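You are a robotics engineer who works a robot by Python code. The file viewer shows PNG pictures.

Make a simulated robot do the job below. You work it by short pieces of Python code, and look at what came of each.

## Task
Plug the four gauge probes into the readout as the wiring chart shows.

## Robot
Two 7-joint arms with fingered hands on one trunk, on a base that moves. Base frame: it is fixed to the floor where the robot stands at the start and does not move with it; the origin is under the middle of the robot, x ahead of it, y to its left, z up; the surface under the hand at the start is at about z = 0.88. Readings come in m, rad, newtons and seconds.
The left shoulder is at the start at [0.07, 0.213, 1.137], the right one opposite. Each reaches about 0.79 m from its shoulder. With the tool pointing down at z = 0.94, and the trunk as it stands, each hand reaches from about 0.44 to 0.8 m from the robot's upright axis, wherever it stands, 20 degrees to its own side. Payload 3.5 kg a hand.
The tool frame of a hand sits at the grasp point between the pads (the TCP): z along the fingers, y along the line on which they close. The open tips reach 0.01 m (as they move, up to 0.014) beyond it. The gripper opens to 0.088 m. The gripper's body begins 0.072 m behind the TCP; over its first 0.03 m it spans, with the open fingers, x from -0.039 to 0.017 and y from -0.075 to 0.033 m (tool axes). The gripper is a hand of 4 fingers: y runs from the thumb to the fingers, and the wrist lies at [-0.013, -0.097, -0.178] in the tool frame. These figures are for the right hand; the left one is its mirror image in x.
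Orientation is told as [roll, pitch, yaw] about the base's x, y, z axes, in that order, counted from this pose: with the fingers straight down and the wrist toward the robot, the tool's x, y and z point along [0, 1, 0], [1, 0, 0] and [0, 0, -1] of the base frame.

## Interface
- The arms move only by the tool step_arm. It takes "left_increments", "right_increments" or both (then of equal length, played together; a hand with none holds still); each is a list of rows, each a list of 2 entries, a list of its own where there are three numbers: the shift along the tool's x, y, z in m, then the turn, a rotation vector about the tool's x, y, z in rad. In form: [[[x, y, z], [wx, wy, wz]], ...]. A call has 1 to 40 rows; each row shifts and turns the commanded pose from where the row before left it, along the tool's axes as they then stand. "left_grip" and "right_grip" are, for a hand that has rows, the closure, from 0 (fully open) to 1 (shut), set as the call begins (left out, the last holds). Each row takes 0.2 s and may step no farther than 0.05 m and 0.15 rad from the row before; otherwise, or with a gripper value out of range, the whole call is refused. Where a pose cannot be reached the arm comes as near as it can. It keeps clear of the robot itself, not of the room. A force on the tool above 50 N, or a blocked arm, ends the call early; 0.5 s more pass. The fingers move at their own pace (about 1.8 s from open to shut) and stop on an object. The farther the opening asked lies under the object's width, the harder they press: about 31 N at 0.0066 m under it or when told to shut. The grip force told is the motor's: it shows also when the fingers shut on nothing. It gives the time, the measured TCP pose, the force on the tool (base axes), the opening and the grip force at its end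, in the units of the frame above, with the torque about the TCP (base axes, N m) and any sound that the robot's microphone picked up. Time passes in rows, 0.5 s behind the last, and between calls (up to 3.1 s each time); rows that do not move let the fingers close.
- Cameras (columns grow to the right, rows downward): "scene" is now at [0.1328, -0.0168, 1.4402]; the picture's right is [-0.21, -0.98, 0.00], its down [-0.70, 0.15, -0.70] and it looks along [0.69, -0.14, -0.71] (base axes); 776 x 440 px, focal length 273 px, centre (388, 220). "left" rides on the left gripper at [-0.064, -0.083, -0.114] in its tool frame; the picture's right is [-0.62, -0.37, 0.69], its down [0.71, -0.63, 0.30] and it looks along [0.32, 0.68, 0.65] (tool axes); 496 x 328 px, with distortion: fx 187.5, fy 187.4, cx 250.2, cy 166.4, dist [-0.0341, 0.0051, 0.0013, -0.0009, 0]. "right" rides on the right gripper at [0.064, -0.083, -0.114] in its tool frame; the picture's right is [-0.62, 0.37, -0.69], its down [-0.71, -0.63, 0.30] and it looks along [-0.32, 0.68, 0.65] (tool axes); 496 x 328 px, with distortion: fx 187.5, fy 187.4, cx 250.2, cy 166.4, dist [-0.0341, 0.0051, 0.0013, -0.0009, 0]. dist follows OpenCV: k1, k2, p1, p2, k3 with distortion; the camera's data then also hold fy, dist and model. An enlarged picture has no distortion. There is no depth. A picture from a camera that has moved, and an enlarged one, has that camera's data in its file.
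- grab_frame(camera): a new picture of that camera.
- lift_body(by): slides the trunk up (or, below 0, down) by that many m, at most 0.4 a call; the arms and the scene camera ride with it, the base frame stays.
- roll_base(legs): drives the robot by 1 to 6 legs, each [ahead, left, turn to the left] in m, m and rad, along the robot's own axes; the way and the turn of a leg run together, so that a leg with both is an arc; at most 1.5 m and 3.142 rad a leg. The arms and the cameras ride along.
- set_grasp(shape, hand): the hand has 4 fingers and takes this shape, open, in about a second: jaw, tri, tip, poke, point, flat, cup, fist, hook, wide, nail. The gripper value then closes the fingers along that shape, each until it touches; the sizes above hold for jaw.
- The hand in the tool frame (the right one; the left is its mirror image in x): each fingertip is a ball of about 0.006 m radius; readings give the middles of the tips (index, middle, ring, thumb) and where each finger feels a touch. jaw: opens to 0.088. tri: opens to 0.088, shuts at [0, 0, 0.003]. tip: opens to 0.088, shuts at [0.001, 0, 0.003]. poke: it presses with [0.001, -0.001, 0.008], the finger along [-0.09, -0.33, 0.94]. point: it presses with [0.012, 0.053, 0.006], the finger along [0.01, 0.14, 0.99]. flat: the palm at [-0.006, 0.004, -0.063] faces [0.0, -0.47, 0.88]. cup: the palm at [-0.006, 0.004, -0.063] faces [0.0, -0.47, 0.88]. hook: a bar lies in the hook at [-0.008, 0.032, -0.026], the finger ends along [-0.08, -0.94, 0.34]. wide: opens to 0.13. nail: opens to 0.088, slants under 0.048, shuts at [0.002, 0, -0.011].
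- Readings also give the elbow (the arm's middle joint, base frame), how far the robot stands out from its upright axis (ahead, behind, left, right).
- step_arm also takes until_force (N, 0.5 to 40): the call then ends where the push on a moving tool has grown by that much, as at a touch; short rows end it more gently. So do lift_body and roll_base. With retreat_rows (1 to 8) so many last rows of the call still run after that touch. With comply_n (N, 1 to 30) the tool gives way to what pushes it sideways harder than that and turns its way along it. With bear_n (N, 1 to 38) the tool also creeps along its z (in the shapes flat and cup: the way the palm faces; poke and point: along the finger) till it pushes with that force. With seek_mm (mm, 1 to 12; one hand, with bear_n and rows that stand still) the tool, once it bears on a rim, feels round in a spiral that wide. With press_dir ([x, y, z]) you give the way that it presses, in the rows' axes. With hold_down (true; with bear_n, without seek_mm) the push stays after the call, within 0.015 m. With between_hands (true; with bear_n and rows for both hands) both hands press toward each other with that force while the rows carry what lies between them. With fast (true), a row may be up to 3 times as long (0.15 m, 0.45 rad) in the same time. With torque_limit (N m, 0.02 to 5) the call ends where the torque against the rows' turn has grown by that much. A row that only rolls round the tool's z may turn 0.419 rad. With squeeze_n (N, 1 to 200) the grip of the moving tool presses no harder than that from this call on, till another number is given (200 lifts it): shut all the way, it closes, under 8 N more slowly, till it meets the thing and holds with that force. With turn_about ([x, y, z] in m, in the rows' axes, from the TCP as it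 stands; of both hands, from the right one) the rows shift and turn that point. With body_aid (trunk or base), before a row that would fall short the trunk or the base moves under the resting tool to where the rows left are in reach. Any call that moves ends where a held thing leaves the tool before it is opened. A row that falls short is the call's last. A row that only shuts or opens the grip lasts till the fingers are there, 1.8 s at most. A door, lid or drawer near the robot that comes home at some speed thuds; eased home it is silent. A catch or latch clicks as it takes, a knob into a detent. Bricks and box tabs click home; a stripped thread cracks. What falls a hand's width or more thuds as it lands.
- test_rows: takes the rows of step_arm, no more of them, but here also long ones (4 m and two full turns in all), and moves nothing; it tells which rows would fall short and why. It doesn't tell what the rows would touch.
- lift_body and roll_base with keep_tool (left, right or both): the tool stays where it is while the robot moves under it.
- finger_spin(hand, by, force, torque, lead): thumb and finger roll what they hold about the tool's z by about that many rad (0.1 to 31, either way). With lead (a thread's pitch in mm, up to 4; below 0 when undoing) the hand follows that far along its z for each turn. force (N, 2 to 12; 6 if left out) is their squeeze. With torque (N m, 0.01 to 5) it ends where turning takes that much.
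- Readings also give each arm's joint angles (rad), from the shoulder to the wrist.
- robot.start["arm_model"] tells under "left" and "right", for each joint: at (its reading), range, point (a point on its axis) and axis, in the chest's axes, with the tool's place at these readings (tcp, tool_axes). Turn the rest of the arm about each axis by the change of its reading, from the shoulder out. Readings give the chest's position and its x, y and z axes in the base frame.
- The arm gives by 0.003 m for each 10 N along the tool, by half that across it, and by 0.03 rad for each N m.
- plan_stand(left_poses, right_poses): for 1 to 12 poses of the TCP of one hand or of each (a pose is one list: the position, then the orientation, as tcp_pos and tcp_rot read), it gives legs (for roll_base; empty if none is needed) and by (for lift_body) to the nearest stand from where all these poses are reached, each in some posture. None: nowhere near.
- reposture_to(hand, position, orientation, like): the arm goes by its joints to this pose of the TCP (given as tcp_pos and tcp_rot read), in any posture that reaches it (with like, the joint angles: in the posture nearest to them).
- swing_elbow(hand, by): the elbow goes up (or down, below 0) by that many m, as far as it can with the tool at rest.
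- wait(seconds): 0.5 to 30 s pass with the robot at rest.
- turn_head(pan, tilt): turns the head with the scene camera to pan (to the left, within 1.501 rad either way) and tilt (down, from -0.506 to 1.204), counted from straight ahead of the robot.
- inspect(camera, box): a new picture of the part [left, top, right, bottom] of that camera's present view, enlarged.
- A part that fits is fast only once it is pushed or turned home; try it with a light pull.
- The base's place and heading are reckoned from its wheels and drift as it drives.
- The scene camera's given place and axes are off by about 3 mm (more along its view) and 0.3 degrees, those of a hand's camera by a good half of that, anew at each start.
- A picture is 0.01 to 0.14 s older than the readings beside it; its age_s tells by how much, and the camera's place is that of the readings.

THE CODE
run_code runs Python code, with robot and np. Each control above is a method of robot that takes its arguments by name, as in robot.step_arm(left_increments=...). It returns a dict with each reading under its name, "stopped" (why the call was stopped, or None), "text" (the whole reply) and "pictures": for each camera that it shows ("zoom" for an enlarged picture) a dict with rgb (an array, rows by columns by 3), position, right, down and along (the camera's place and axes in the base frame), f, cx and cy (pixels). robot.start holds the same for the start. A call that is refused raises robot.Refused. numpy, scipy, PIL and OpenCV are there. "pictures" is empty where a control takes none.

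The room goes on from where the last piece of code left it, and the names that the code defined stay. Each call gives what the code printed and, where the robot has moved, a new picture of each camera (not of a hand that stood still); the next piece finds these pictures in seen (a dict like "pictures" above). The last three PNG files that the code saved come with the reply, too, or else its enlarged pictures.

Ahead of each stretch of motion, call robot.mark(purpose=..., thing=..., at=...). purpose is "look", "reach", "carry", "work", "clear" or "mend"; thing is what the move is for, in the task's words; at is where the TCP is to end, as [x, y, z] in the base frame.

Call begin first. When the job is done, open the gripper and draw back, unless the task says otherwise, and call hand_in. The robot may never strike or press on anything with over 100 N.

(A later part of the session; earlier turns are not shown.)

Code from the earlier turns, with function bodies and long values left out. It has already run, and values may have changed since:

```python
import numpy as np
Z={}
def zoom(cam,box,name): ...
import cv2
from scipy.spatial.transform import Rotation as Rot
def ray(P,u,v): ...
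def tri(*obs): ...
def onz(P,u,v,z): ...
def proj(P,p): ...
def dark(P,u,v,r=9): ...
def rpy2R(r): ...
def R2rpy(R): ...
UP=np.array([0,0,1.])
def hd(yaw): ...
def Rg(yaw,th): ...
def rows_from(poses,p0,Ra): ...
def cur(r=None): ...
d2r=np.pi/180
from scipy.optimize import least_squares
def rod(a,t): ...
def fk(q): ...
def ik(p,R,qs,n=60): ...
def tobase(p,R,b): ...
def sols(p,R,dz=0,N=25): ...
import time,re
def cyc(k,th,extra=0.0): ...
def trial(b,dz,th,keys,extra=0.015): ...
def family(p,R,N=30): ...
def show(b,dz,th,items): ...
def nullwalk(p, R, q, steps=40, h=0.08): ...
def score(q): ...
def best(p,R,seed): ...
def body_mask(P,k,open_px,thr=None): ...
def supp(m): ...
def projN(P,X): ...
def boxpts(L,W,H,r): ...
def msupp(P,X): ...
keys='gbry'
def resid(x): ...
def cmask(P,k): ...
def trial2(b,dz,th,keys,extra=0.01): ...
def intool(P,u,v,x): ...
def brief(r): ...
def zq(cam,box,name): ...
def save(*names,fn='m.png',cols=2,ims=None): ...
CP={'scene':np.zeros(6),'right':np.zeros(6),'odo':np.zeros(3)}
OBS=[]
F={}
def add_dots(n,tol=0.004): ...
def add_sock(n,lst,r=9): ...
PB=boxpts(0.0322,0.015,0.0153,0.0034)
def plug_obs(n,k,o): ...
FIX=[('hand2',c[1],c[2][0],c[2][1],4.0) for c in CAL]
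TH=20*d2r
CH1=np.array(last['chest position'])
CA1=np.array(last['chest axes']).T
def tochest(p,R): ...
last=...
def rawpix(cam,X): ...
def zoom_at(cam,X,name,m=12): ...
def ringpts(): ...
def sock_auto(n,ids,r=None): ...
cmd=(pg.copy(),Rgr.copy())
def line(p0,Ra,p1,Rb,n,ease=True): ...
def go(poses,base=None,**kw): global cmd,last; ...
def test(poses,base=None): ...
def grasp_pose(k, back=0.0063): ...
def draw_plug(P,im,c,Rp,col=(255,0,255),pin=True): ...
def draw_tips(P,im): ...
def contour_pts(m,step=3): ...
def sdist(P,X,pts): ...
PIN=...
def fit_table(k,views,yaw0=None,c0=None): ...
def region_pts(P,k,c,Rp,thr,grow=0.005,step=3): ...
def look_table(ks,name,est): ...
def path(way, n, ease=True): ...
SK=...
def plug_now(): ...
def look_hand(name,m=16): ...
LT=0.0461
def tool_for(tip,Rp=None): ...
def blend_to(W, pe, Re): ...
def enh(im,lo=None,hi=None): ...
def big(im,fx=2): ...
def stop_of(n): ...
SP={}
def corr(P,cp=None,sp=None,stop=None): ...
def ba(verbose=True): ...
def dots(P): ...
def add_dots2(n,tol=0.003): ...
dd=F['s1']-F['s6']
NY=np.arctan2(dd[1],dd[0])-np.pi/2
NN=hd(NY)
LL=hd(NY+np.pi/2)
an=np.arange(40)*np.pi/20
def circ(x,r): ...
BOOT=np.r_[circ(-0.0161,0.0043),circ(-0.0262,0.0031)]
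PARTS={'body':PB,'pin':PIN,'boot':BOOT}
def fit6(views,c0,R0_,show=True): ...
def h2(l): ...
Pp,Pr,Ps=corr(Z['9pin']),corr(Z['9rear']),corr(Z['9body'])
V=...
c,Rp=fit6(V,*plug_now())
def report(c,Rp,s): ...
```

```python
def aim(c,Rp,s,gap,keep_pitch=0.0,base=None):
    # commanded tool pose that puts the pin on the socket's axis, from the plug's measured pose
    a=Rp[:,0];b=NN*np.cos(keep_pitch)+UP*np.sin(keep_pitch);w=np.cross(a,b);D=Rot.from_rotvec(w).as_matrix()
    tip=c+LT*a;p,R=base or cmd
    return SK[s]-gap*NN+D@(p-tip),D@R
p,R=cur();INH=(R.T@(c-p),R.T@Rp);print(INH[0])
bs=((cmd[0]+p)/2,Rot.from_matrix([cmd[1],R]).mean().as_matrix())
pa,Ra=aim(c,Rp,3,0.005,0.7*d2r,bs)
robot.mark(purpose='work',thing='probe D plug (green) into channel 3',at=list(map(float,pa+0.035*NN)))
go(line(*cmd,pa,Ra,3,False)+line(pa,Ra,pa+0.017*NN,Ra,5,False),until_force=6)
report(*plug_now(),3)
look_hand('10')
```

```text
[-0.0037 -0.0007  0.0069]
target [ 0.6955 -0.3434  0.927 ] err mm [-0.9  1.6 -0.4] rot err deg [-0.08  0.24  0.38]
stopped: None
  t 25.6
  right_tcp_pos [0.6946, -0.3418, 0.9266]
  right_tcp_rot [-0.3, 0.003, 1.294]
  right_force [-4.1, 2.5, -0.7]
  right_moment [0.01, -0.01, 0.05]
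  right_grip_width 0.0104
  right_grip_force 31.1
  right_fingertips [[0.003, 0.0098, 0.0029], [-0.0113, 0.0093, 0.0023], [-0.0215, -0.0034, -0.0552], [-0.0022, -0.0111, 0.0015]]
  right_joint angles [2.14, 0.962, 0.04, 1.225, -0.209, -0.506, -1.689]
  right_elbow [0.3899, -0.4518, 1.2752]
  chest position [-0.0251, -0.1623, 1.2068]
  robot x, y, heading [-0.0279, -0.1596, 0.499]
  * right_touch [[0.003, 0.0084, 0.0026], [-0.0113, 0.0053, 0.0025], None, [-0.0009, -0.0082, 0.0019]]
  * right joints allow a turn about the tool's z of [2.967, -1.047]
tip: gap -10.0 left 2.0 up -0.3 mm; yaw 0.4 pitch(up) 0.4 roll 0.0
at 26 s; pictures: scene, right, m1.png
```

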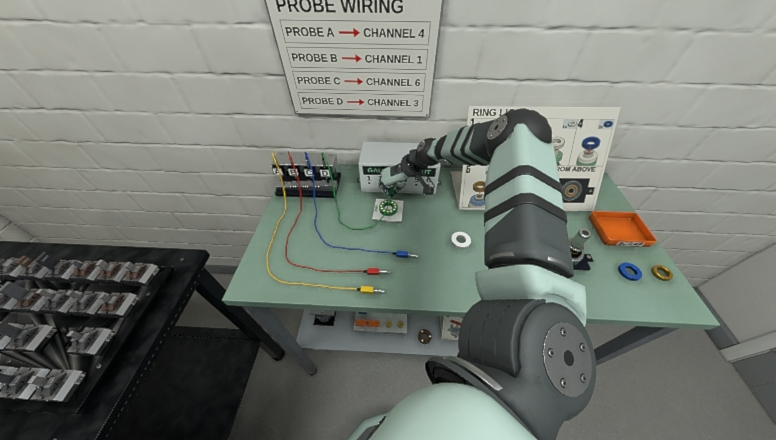

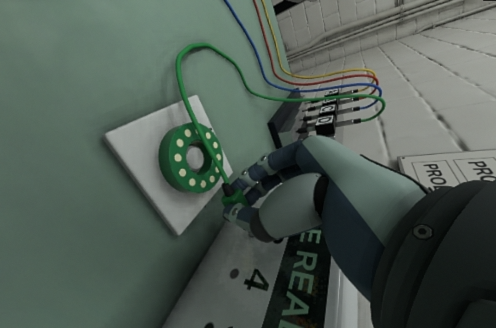

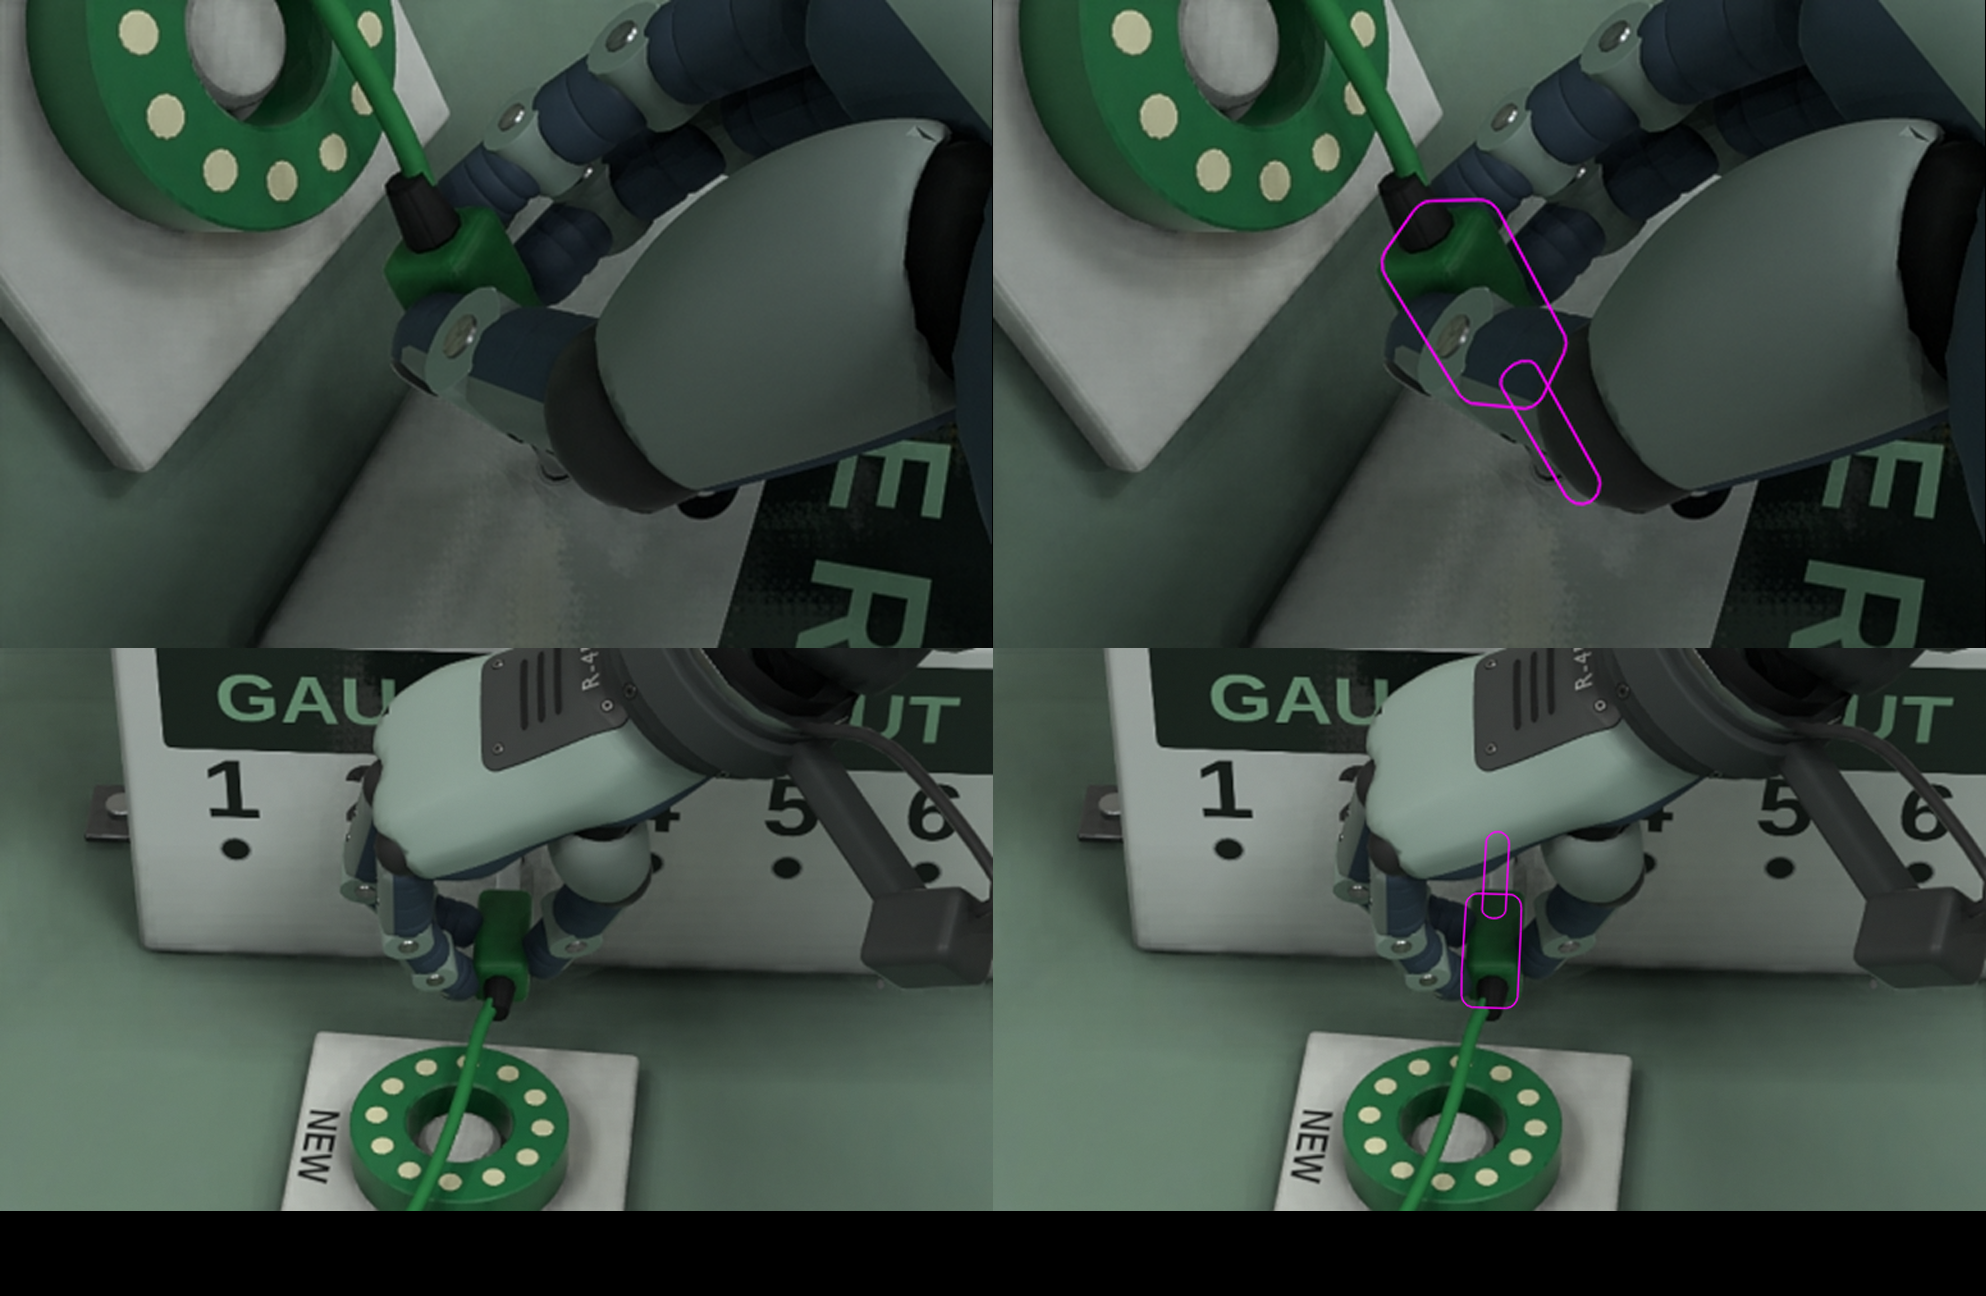

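```python
p0_,R0_=cmd
go(line(p0_,R0_,p0_+0.024*NN-0.0005*LL,R0_,8,False),until_force=16)
print(last['text'][-600:])
report(*plug_now(),3);print('force along/left/up',np.array(last['right_force'])@np.c_[NN,LL,UP])
look_hand('11')
```

```text
target [ 0.718  -0.3517  0.927 ] err mm [-4.1  2.9  0.4] rot err deg [-0.02  0.46  0.61]
stopped: None
  t 27.8
  right_tcp_pos [0.7139, -0.3488, 0.9274]
  right_tcp_rot [-0.296, 0.003, 1.298]
  right_force [-10.7, 3.3, 0.2]
  right_moment [0.01, 0.0, 0.04]
  right_grip_width 0.0085
  right_grip_force 31.0
  right_fingertips [[0.0059, 0.0099, 0.0033], [-0.0077, 0.01, 0.0037], [-0.0215, -0.0034, -0.0552], [0.0012, -0.0108, 0.0023]]
  right_joint angles [2.005, 0.949, 0.129, 1.049, -0.248, -0.604, -1.648]
  right_elbow [0.401, -0.4459, 1.2573]
  chest position [-0.0265, -0.1613, 1.2079]
  robot x, y, heading [-0.0278, -0.1596, 0.499]
  * right_touch [[0.0072, 0.0082, 0.0027], [-0.0079, 0.0079, 0.0023], None, [0.0011, -0.0088, 0.0019]]
  * right joints allow a turn about the tool's z of [2.793, -0.524]
  * heard snap
 -0.0108, 0.0023]]
right_touch: [[0.0072, 0.0082, 0.0027], [-0.0079, 0.0079, 0.0023], -, [0.0011, -0.0088, 0.0019]]
right_joint angles: [2.005, 0.949, 0.129, 1.049, -0.248, -0.604, -1.648]
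right_elbow: [0.401, -0.4459, 1.2573]
right joints allow a turn about the tool's z of: [2.793, -0.524]
trunk travel left (down, up): [-0.77, 0.07]
robot x, y, heading: [-0.0278, -0.1596, 0.499]
stands out: [0.598, 0.265, 0.397, 0.619]
chest position: [-0.0265, -0.1613, 1.2079]
chest axes: [[0.8779, 0.4788, -0.0008], [-0.4788, 0.8779, -0.0006], [0.0004, 0.0009, 1.0]]
head pan, tilt: [-0.778, 0.85]
heard: snap
tip: gap -30.5 left 1.8 up 0.3 mm; yaw 0.6 pitch(up) 0.2 roll -0.0
force along/left/up [-11.1919  -0.3469   0.2   ]
at 28 s; pictures: scene, right, m1.png
```

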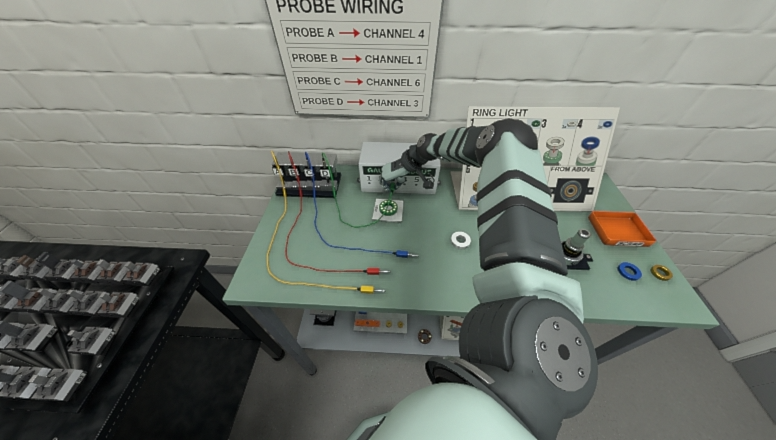

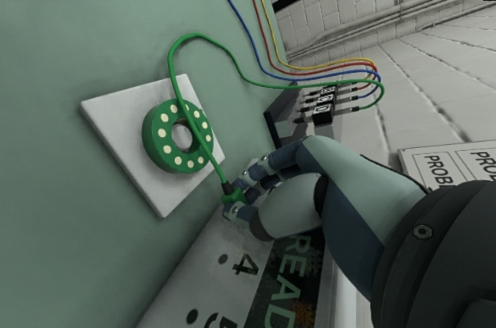

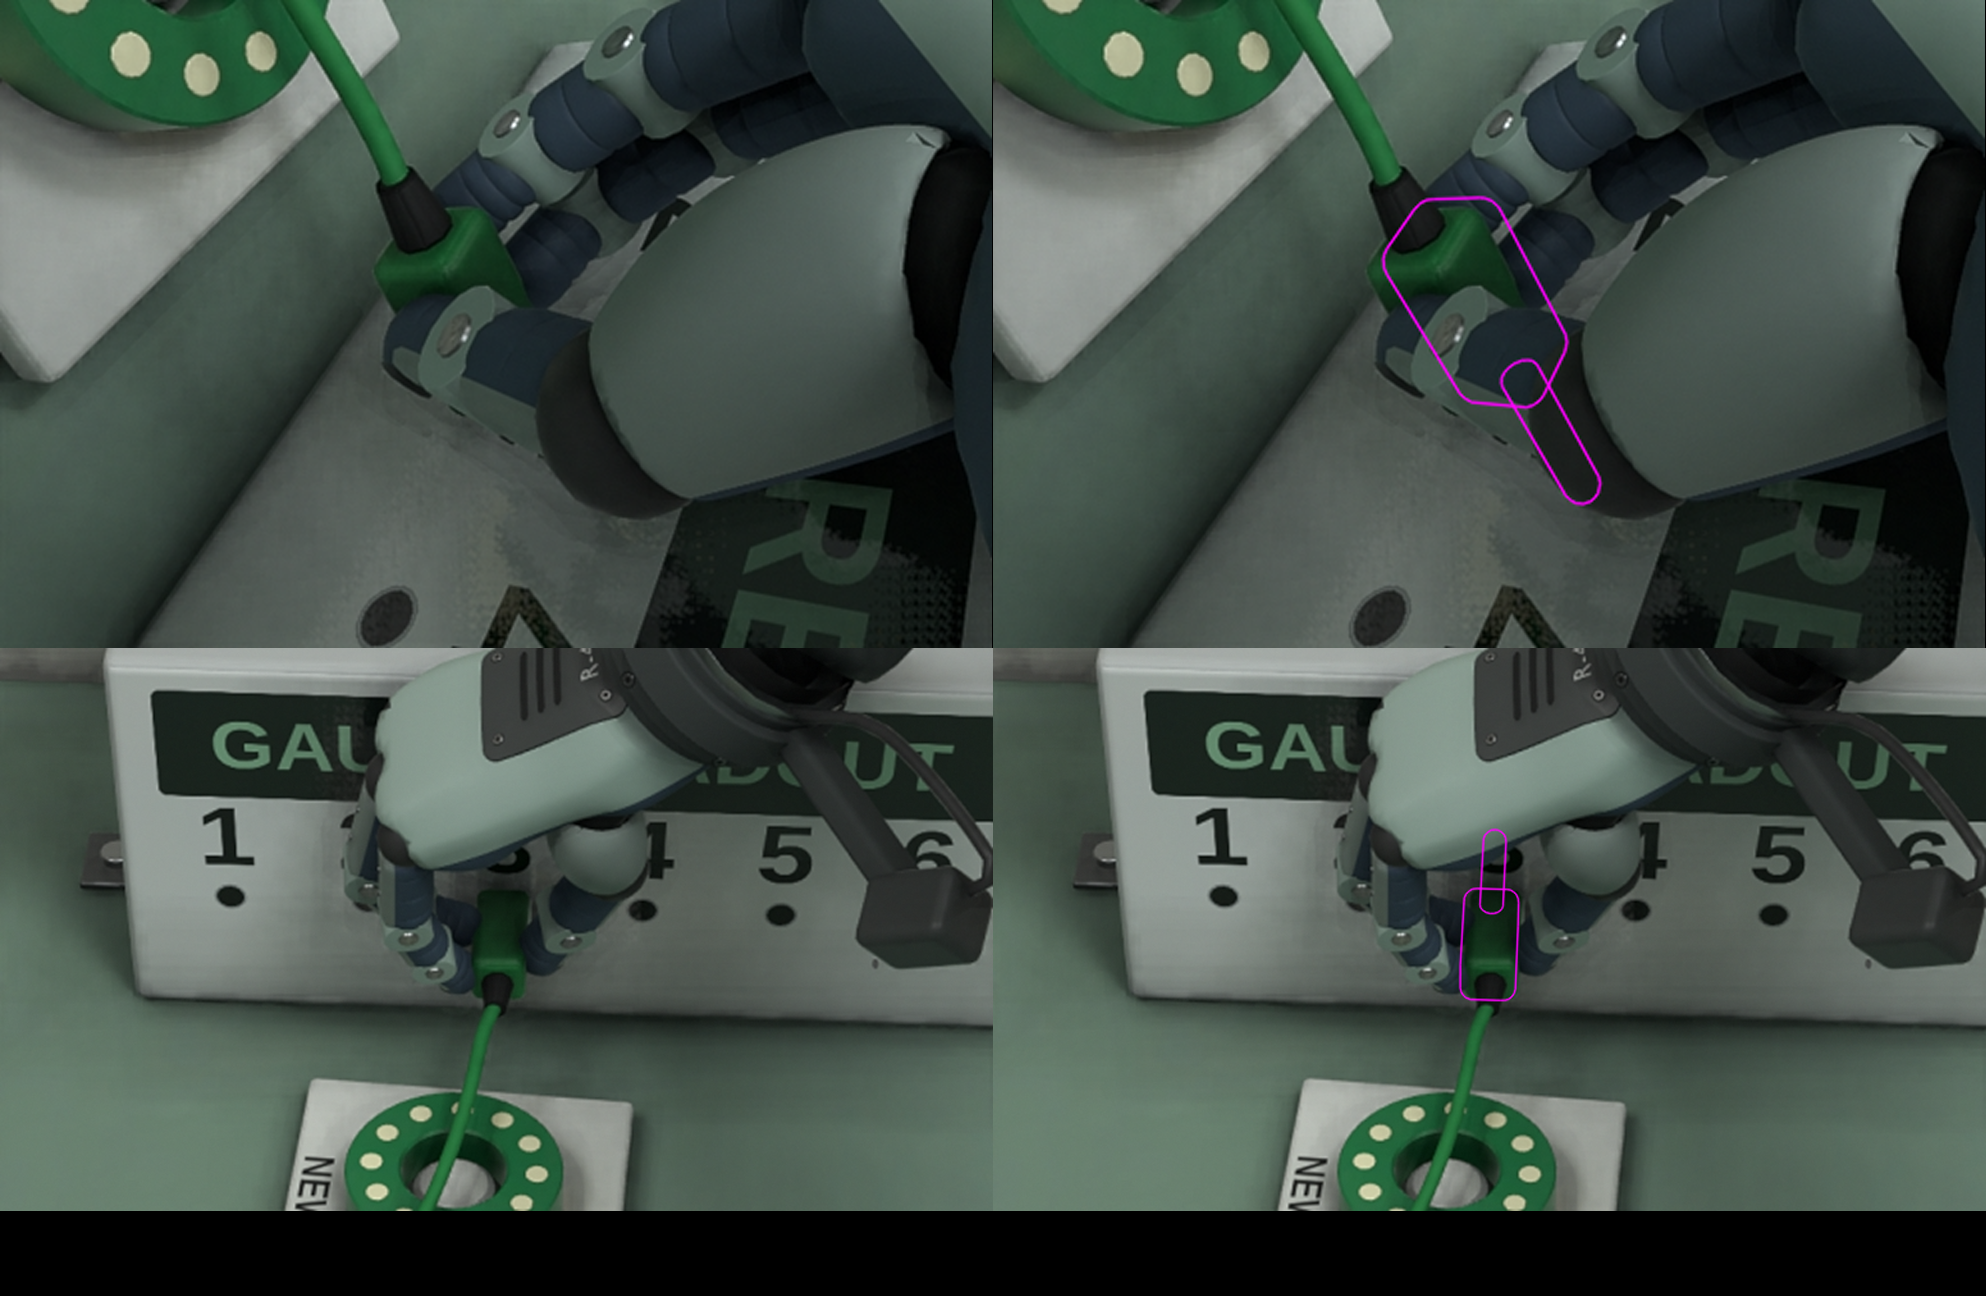

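```python
def fr(): print('force along/left/up',(np.array(last.get('right_mean force',last['right_force']))@np.c_[NN,LL,UP]).round(1),'TCP along',round(float(np.array(last['right_tcp_pos'])@NN),4),last.get('heard'))
fr()
p0_,R0_=cmd
go(line(p0_,R0_,p0_-0.0075*NN,R0_,3,False));fr()
look_hand('12')
```

```text
force along/left/up [-11.2  -0.3   0.2] TCP along 0.7884 snap
target [ 0.7109 -0.3493  0.927 ] err mm [ 1.5 -1.3  0.4] rot err deg [-0.03 -0.2  -0.25]
stopped: None
  t 29.6
  right_tcp_pos [0.7124, -0.3506, 0.9274]
  right_tcp_rot [-0.307, 0.0, 1.283]
  right_force [5.0, -1.8, 2.5]
  right_moment [-0.03, -0.06, -0.2]
  right_grip_width 0.0076
  right_grip_force 31.0
  right_fingertips [[0.0109, 0.0091, 0.0034], [-0.0061, 0.0098, 0.0014], [-0.0215, -0.0034, -0.0552], [0.0004, -0.0115, 0.0021]]
  right_joint angles [2.059, 0.955, 0.093, 1.112, -0.234, -0.555, -1.66]
  right_elbow [0.3953, -0.4456, 1.2632]
  chest position [-0.0238, -0.1629, 1.2073]
  robot x, y, heading [-0.0278, -0.1596, 0.499]
  * right_touch [[0.0109, 0.0063, 0.0035], [-0.0061, 0.0055, 0.0022], None, [-0.0004, -0.0092, 0.0027]]
  * right joints allow a turn about the tool's z of [2.793, -0.698]
force along/left/up [ 5.3 -0.1  2.5] TCP along 0.7876 None
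at 30 s; pictures: scene, m1.png
```

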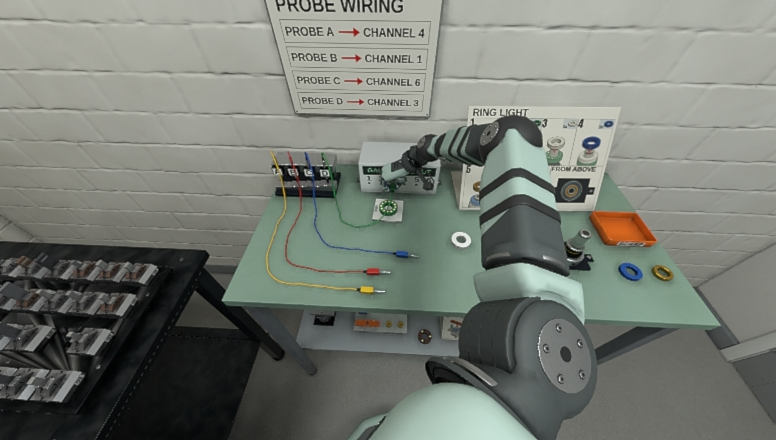

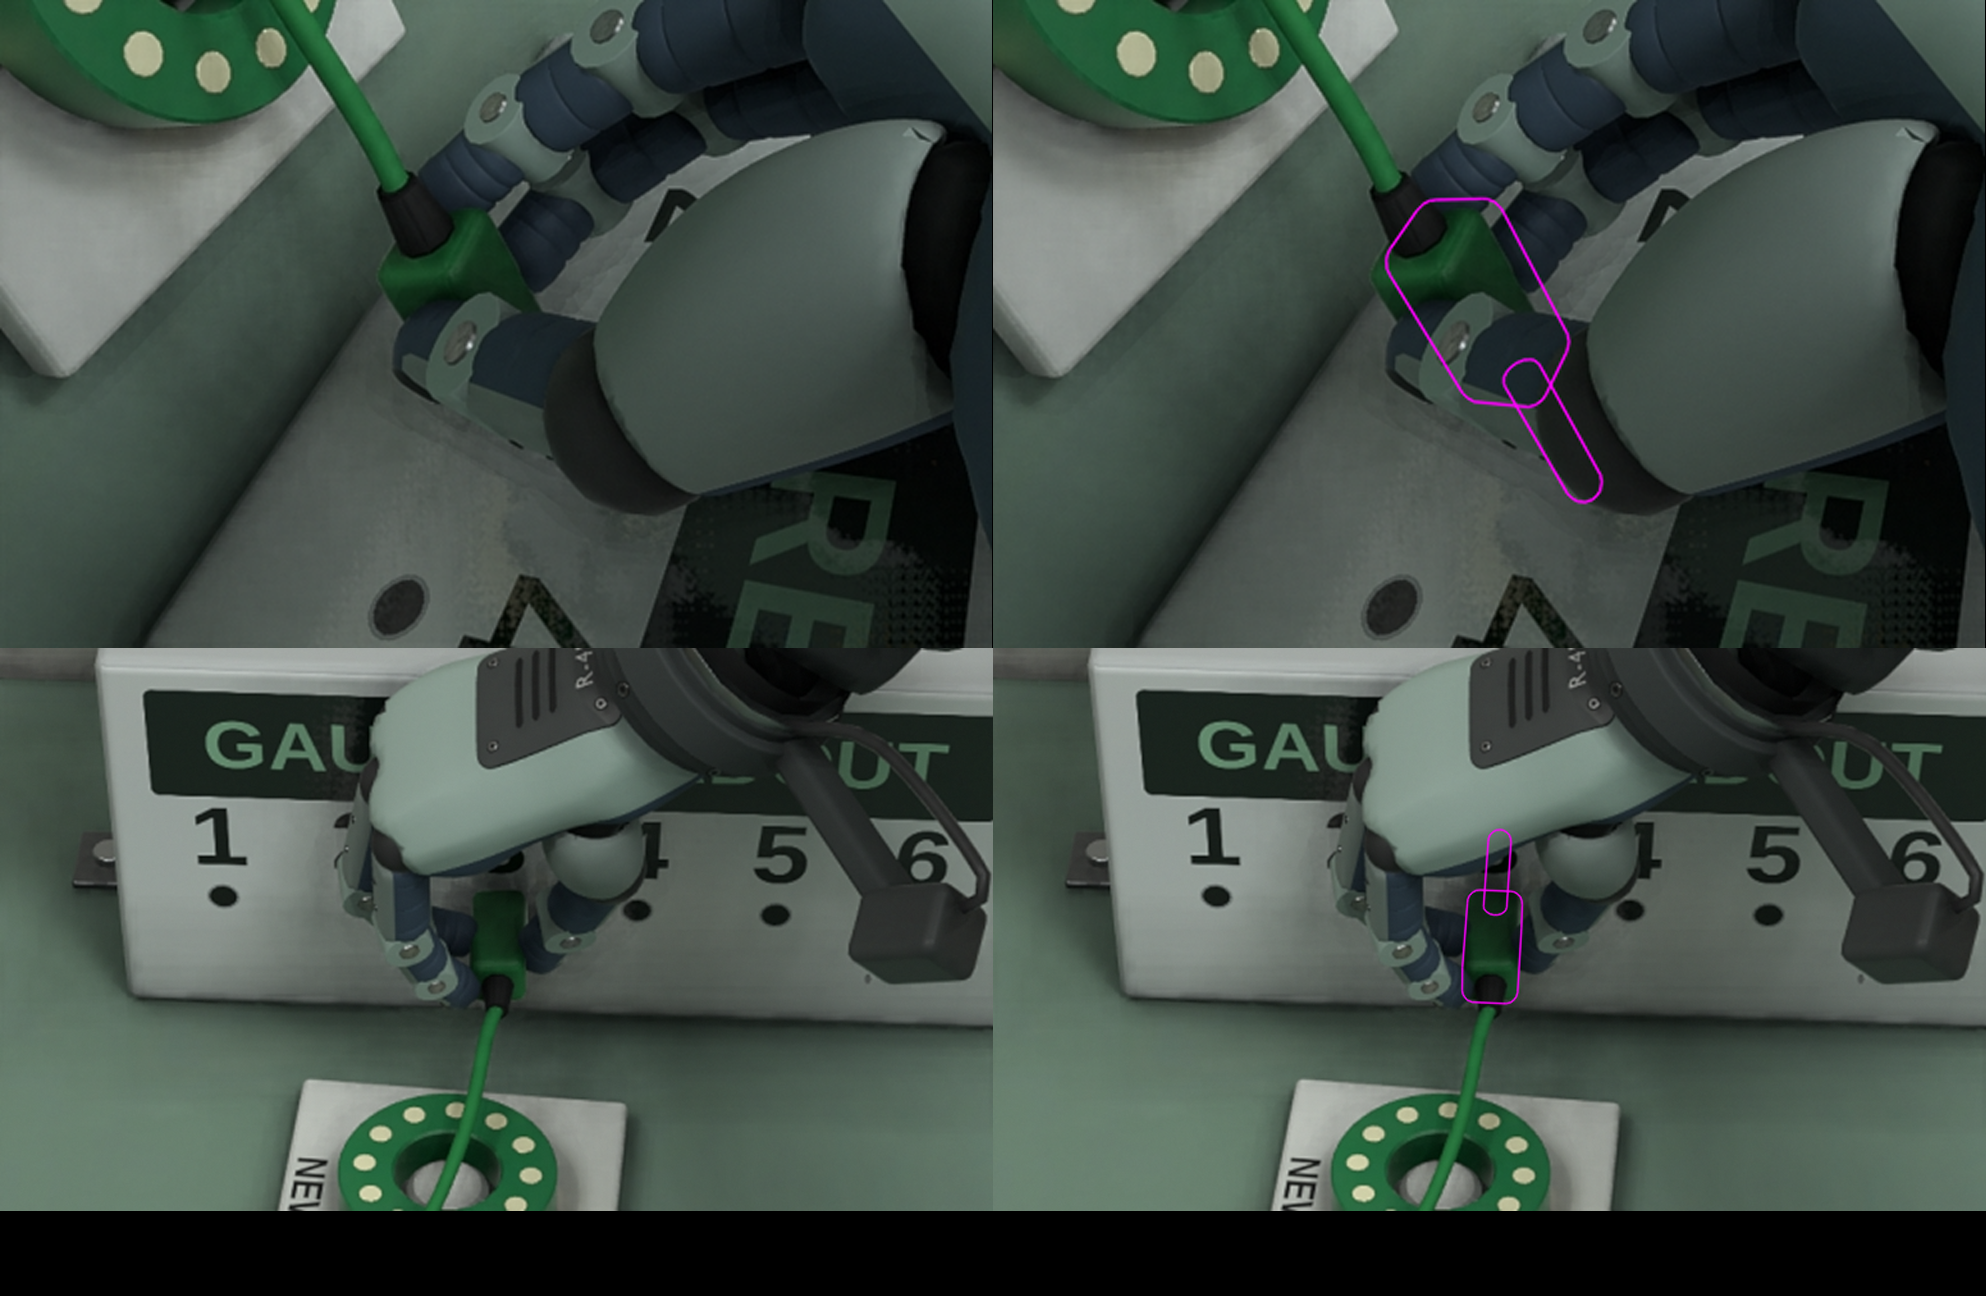

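```python
PL={'b':(np.array([0.4876,-0.3112,0.8878]),-115.3*d2r),'r':(F['pr'].copy(),-107.2*d2r),'y':(F['py'].copy(),-110.8*d2r)}
def gpose(k,back=0.0060):
    c,y=PL[k];return np.r_[(c-back*hd(y))[:2],0.8931],Rg(y,TH)
def blend2(W,Rs,ys,Re=None):
    # start from the hand's true orientation Rs and fade into the path's own
    rv=Rot.from_matrix(Rs@Rg(ys,TH).T).as_rotvec();n=len(W)
    return [(p,Rot.from_rotvec(rv*max(0,1-(i+1)/(0.6*n))).as_matrix()@R) for i,(p,R) in enumerate(W)]
def back_path(k,n=16,h=0.022):
    p0_,R0_=cmd;pg_,Rg_=gpose(k);y=PL[k][1]
    a=p0_+0.032*UP-0.012*NN
    m=(a+pg_)/2;m[2]=0.972
    return [(p0_,R0_)]*2+blend2(path([(p0_,NY),(a,NY-2*d2r),(m,(NY+y)/2),(pg_+(h+0.02)*UP+0.06*(a-pg_)*[1,1,0],y+5*d2r),(pg_+h*UP,y)],n),R0_,NY)
W=back_path('b',18)
rw=np.array(rows_from(W,*cmd));print(np.linalg.norm(rw,axis=2).max(0))
test(W+[gpose('b')])
```

```text
[0.0198 0.1672]
every row is in reach
at 30 s; pictures: scene
```

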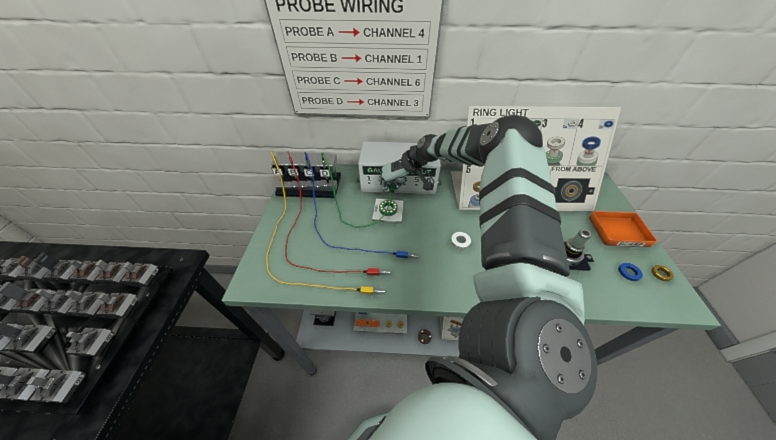

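```python
def release(what,grip=0.675):
    p0_,R0_=cmd;a=p0_+0.032*UP-0.012*NN
    robot.mark(purpose='clear',thing=what,at=list(map(float,a)))
    go([(p0_+0.0015*NN,R0_)]*2+line(p0_+0.0015*NN,R0_,a,R0_,3,False),right_grip=grip)
def reach_path(k,n=16,h=0.022):
    p0_,R0_=cmd;pg_,Rg_=gpose(k);y=PL[k][1]
    m=(p0_+pg_)/2;m[2]=0.972
    return blend2(path([(p0_,NY),(m,(NY+y)/2),(pg_+(h+0.02)*UP+0.06*(p0_-pg_)*[1,1,0],y+5*d2r),(pg_+h*UP,y)],n),R0_,NY)
release('probe D plug (green)')
if not last['stopped']:
    zoom_at('right',[SK[3],SK[3]-0.04*NN],'13r',30);save('13r',fn='m0.png')
    W=reach_path('b',16);print(np.linalg.norm(np.array(rows_from(W,*cmd)),axis=2).max(0));test(W+[gpose('b')])
    robot.mark(purpose='reach',thing='probe C plug (blue)',at=list(map(float,gpose('b')[0])))
    go(W)
    o=look_table('b','14',[PL['b']])
```

```text
target [ 0.6996 -0.3454  0.959 ] err mm [-0.4 -1.1 -1.2] rot err deg [-0.13  0.07  0.27]
stopped: None
  t 31.3
  right_tcp_pos [0.6992, -0.3465, 0.9578]
  right_tcp_rot [-0.303, 0.003, 1.292]
  right_force [-0.2, -0.2, 0.1]
  right_moment [0.02, 0.03, 0.0]
  right_grip_width 0.0284
  right_grip_force 0.1
  right_fingertips [[0.007, 0.0196, 0.0038], [-0.0069, 0.0202, 0.0026], [-0.0211, -0.0054, -0.0472], [0.0005, -0.0209, 0.0038]]
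  right_joint angles [2.248, 0.946, -0.017, 1.239, -0.182, -0.548, -1.674]
  right_elbow [0.3859, -0.4532, 1.2931]
  chest position [-0.0239, -0.1627, 1.2072]
  robot x, y, heading [-0.0279, -0.1596, 0.499]
  * right joints allow a turn about the tool's z of [2.967, -1.047]
[0.0183 0.1492]
every row is in reach
target [ 0.4902 -0.3058  0.9151] err mm [ 1.4 -1.1 -0.6] rot err deg [-0.05  0.15  0.38]
stopped: None
  t 35.6
  right_tcp_pos [0.4916, -0.3069, 0.9145]
  right_tcp_rot [-0.351, 0.002, -0.435]
  right_force [-0.6, 0.7, 1.2]
  right_moment [0.03, -0.04, -0.02]
  right_grip_width 0.0284
  right_grip_force 0.1
  right_fingertips [[0.007, 0.0196, 0.0038], [-0.0069, 0.0202, 0.0026], [-0.0211, -0.0054, -0.0472], [0.0005, -0.0209, 0.0038]]
  right_joint angles [2.173, 0.353, 0.281, 2.135, 1.114, 0.194, 0.714]
  right_elbow [0.3988, -0.2808, 1.3405]
  chest position [-0.0246, -0.1618, 1.206]
  robot x, y, heading [-0.0278, -0.1596, 0.499]
  * right joints allow a turn about the tool's z of [3.316, -4.538]
14r b [ 0.4865 -0.311   0.8878] -114.0
14s b [ 0.4878 -0.3117  0.8878] -115.3
at 36 s; pictures: scene, right, m0.png, m1.png
```

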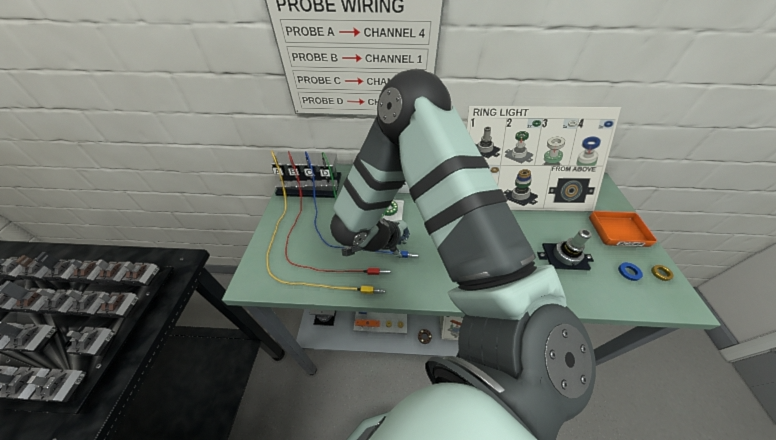

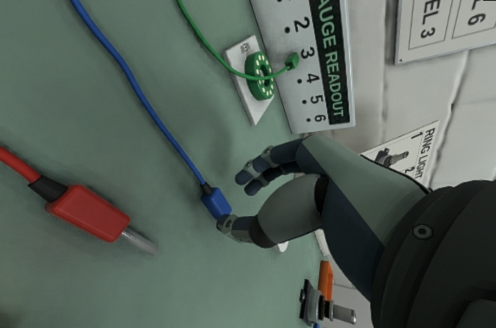

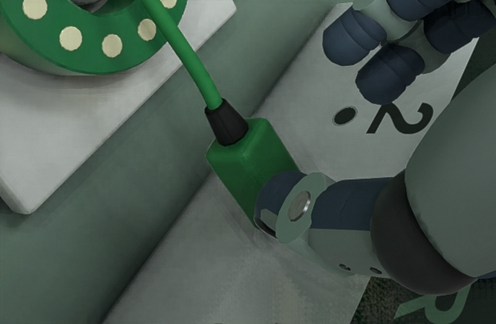

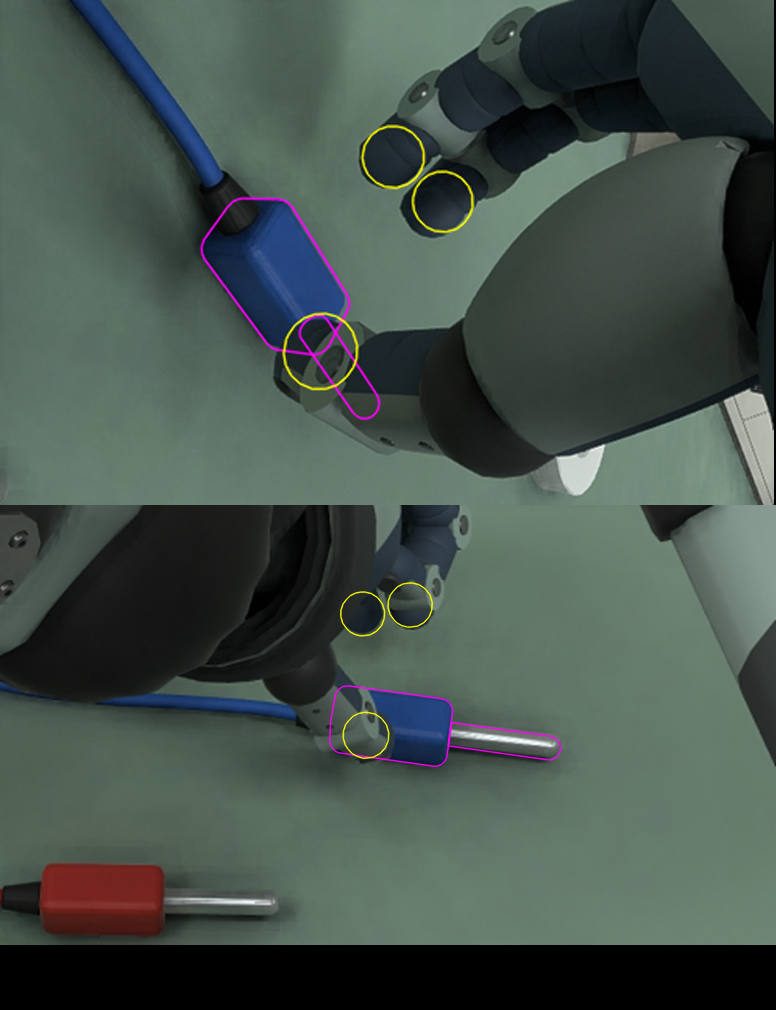

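```python
def grab(k,name,back=0.0058):
    global INH
    pg_,Rg_=gpose(k,back)
    go(line(*cmd,pg_,Rg_,4),until_force=4)
    if last['stopped'] and cur()[0][2]>0.8945: print('descent stopped high',last.get('right_touch'));return False
    go([cmd],right_grip=1.0)
    o=look_table(k,name,[PL[k]]);c,y=o['s'+k];p,R=cur();INH=(R.T@(c-p),R.T@rod(UP,y));print('in hand',INH[0]);return True
PL['b']=(np.array([0.4873,-0.3114,0.8878]),-115*d2r)
grab('b','15')
```

```text
target [ 0.4898 -0.3061  0.8931] err mm [ 0.5 -0.9 -0.3] rot err deg [-0.16  0.2   0.31]
stopped: None
  t 37.0
  right_tcp_pos [0.4903, -0.307, 0.8928]
  right_tcp_rot [-0.353, 0.002, -0.431]
  right_force [0.8, 0.1, -0.4]
  right_moment [0.02, 0.01, 0.03]
  right_grip_width 0.0287
  right_grip_force 0.0
  right_fingertips [[0.007, 0.0196, 0.0038], [-0.0069, 0.0202, 0.0026], [-0.0211, -0.0054, -0.0472], [0.0005, -0.0209, 0.0038]]
  right_joint angles [2.101, 0.342, 0.274, 2.101, 1.094, 0.234, 0.73]
  right_elbow [0.4037, -0.2718, 1.3257]
  chest position [-0.0246, -0.1619, 1.206]
  robot x, y, heading [-0.0278, -0.1596, 0.499]
  * right_touch [[0.0111, 0.0203, 0.0099], None, None, None]
  * right joints allow a turn about the tool's z of [3.316, -4.538]
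target [ 0.4898 -0.3061  0.8931] err mm [ 0.4 -0.5 -0.2] rot err deg [-0.16  0.2   0.31]
stopped: None
  t 38.3
  right_tcp_pos [0.4902, -0.3066, 0.8929]
  right_tcp_rot [-0.353, 0.002, -0.431]
  right_force [-0.8, -0.6, 1.9]
  right_moment [-0.03, 0.0, -0.05]
  right_grip_width 0.0096
  right_grip_force 27.7
  right_fingertips [[0.007, 0.0117, 0.0026], [-0.0058, 0.0102, 0.0041], [-0.0206, -0.0061, -0.0482], [0.0, -0.0109, 0.0021]]
  right_joint angles [2.101, 0.342, 0.276, 2.101, 1.094, 0.234, 0.73]
  right_elbow [0.4037, -0.2718, 1.3257]
  chest position [-0.0247, -0.1618, 1.206]
  robot x, y, heading [-0.0278, -0.1596, 0.499]
  * left_mean force [-0.02, -0.07, -0.1]
  * right_mean force [0.12, 0.07, 0.3]
  * right_touch [[0.0083, 0.0082, 0.0028], [-0.0062, 0.0067, 0.0028], None, [0.0005, -0.0066, 0.0034]]
  * right joints allow a turn about the tool's z of [3.316, -4.538]
15r b [ 0.4861 -0.3124  0.8878] -115.9
15s b [ 0.4878 -0.3117  0.8878] -114.1
in hand [-0.0035 -0.0001  0.0067]
at 38 s; pictures: scene, right, m1.png
```

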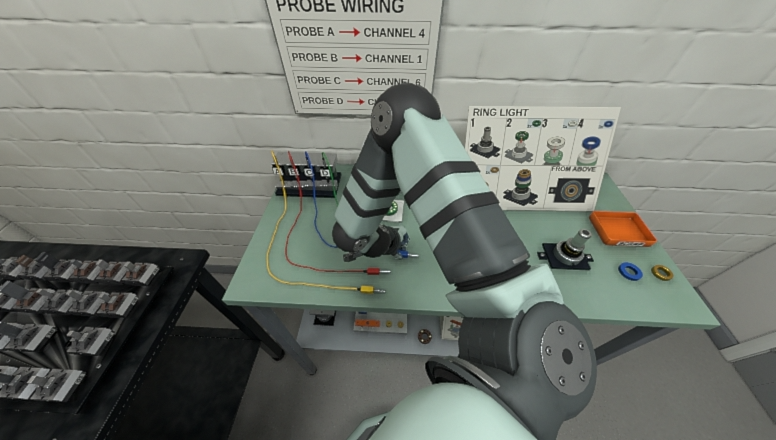

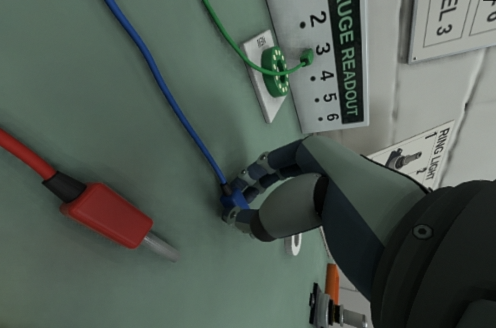

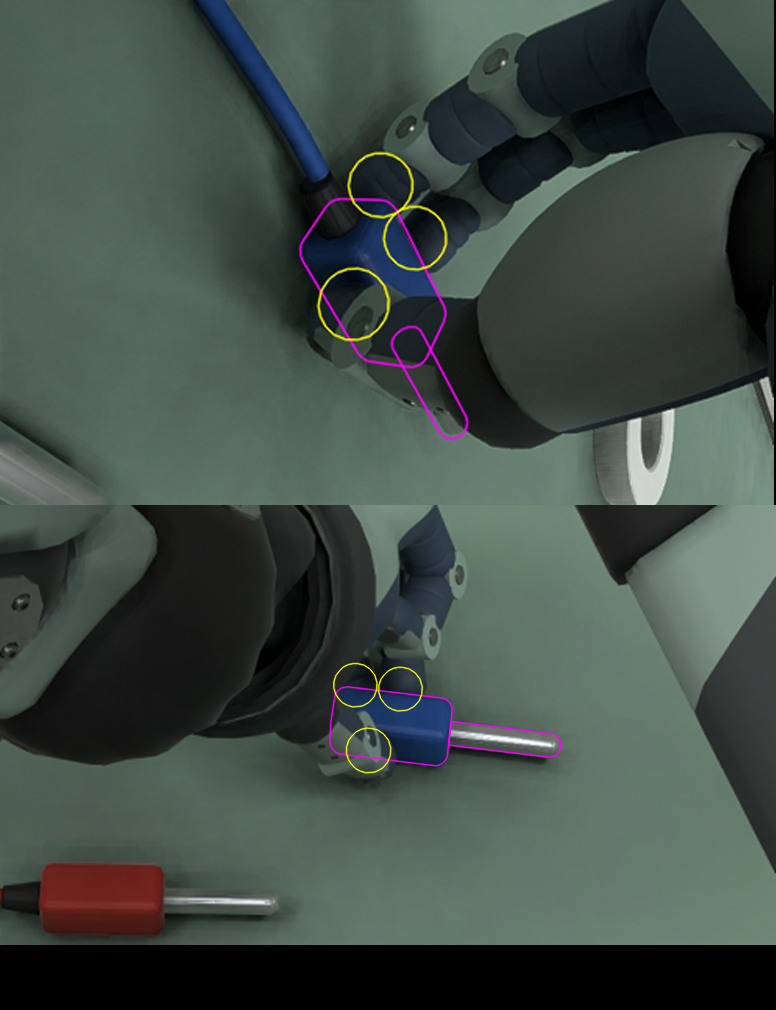

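```python
from scipy.ndimage import map_coordinates
Pt=corr(Z['tab']);Pa_=corr(Z['a'])
PR=dict(robot.start['pictures']['right']);PR.update(cam='right',st0=True);PR=corr(PR,stop='0r')
PLf=dict(robot.start['pictures']['left']);PLf.update(cam='right',st0=True);PLf=corr(PLf,cp={'right':np.zeros(6),'odo':CP['odo']},stop='x')
def mdist(P,k,thr):
    m=(cmask(P,k)>thr).astype(np.uint8);return cv2.distanceTransform(1-m,cv2.DIST_L2,5)
cab={'b':[(221,42),(228,48),(233,70),(235,100),(232,135),(229,165),(232,195),(233,220),(243,243),(262,263),(290,275),(325,281),(365,286),(400,291),(437,295)],
 'y':[(142,35),(148,45),(154,70),(157,110),(159,150),(156,185),(145,208),(133,245),(124,285),(128,320),(150,343),(185,355),(230,360),(290,370),(356,379)],
 'r':[(183,38),(189,50),(195,80),(197,120),(196,165),(190,200),(173,233),(166,270),(172,298),(195,312),(230,320),(260,329),(310,333),(367,337)]}
CB={}
for k,pts in cab.items():
    thr={'b':0.04,'y':0.08,'r':0.06}[k];DL=mdist(PLf,k,thr);out=[]
    for u,v in pts:
        zs=np.arange(0.882,1.06,0.002);X=np.array([onz(Pt,u,v,z) for z in zs]);U=np.array([proj(PLf,x) for x in X])
        ok=(U[:,0]>0)&(U[:,0]<495)&(U[:,1]>0)&(U[:,1]<327)
        e=np.where(ok,map_coordinates(DL,[U[:,1],U[:,0]],order=1,mode='nearest'),50)+(zs-0.88)*3
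        out.append(X[e.argmin()] if v<230 else X[0])
    CB[k]=np.array(out);print(k,'length',np.linalg.norm(np.diff(CB[k],axis=0),axis=1).sum());print(CB[k].round(3))
```

```text
b length 0.5461367312939213
[[ 0.803 -0.11   1.042]
 [ 0.794 -0.117  1.038]
 [ 0.777 -0.12   1.018]
 [ 0.783 -0.122  0.97 ]
 [ 0.778 -0.116  0.918]
 [ 0.75  -0.106  0.892]
 [ 0.704 -0.101  0.882]
 [ 0.66  -0.095  0.882]
 [ 0.621 -0.1    0.882]
 [ 0.587 -0.115  0.882]
 [ 0.563 -0.142  0.882]
 [ 0.547 -0.179  0.882]
 [ 0.531 -0.22   0.882]
 [ 0.516 -0.256  0.882]
 [ 0.503 -0.293  0.882]]
y length 0.8168627171207173
[[ 0.849 -0.019  1.036]
 [ 0.909 -0.025  0.986]
 [ 0.818 -0.027  1.004]
 [ 0.815 -0.024  0.946]
 [ 0.806 -0.019  0.886]
 [ 0.742 -0.009  0.882]
 [ 0.703  0.009  0.882]
 [ 0.645  0.028  0.882]
 [ 0.587  0.042  0.882]
 [ 0.539  0.041  0.882]
 [ 0.506  0.02   0.882]
 [ 0.485 -0.013  0.882]
 [ 0.47  -0.057  0.882]
 [ 0.446 -0.113  0.882]
 [ 0.424 -0.174  0.882]]
r length 0.7224149336131482
[[ 0.852 -0.069  1.024]
 [ 0.895 -0.079  0.98 ]
 [ 0.795 -0.075  0.998]
 [ 0.791 -0.073  0.94 ]
 [ 0.77  -0.065  0.882]
 [ 0.706 -0.048  0.882]
 [ 0.654 -0.02   0.882]
 [ 0.599 -0.006  0.882]
 [ 0.558 -0.008  0.882]
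 [ 0.535 -0.03   0.882]
 [ 0.517 -0.065  0.882]
 [ 0.5   -0.094  0.882]
 [ 0.484 -0.144  0.882]
 [ 0.467 -0.201  0.882]]
at 38 s; pictures: none, as the robot has not moved
```

```python
Ps=dict(seen['scene']);Ps['cam']='scene';Ps=corr(Ps,stop='x');Pr_=dict(seen['right']);Pr_['cam']='right';Pr_=corr(Pr_,stop='x')
bl=onz(Pt,588,200,0.882);bk=onz(Pt,552,110,0.882);br=onz(Ps,599,210,0.882)
def nl(p): return np.array([(p-SK[6])@NN,(p-SK[6])@LL,p[2]]).round(3)
print('bottom left',bl,nl(bl),'back',nl(bk),'bottom right',nl(br))
print('top right',[ (nl(t[0]),t[1]) for t in [tri((Ps,620,107),(Pr_,438,121))]])
w=(br-bl)/np.linalg.norm(br-bl)
o,d=ray(Ps,468,107);n_=w;t=(bl-o)@n_/(d@n_);print('top left',nl(o+t*d))
print('white ring',nl(onz(Pt,606,270,0.892)),onz(Pt,606,270,0.892))
pe,Re=tool_for(SK[6]+0.03*NN)
for nm,t_ in [('wrist',[-0.013,-0.097,-0.178]),('cam',[0.064,-0.083,-0.114]),('body',[-0.039,-0.075,-0.1]),('thumb',[-0.01,-0.045,-0.04])]: print(nm,nl(pe+Re@np.array(t_)))
q,ok=ik(*tochest(pe,Re),np.array([2.1,1.2,0.1,1.05,-0.1,-0.7,-1.9]));pts=fk(q)[2]@CA1.T+CH1;print(q,ok,[nl(p) for p in pts[3:]])
```

```text
bottom left [ 0.6028 -0.5391  0.882 ] [-0.065 -0.101  0.882] back [ 0.124 -0.094  0.882] bottom right [-0.044 -0.539  0.882]
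top right [(array([ 0.106, -0.308,  1.174]), [0.1629043334222732, 0.16290433342227317])]
top left [ 0.095 -0.093  1.136]
white ring [-0.188 -0.088  0.892] [ 0.4901 -0.4867  0.892 ]
wrist [-0.072 -0.096  1.099]
cam [-0.122 -0.082  1.012]
body [-0.02  -0.075  1.034]
thumb [-0.027 -0.045  0.968]
[ 2.3617  1.2228 -0.0559  1.1893 -0.0446 -0.5968 -1.9774] True [array([-0.312, -0.163,  1.257]), array([-0.128, -0.118,  1.139]), array([-0.072, -0.096,  1.098]), array([-0.057, -0.063,  1.057])]
at 38 s; pictures: none, as the robot has not moved
```

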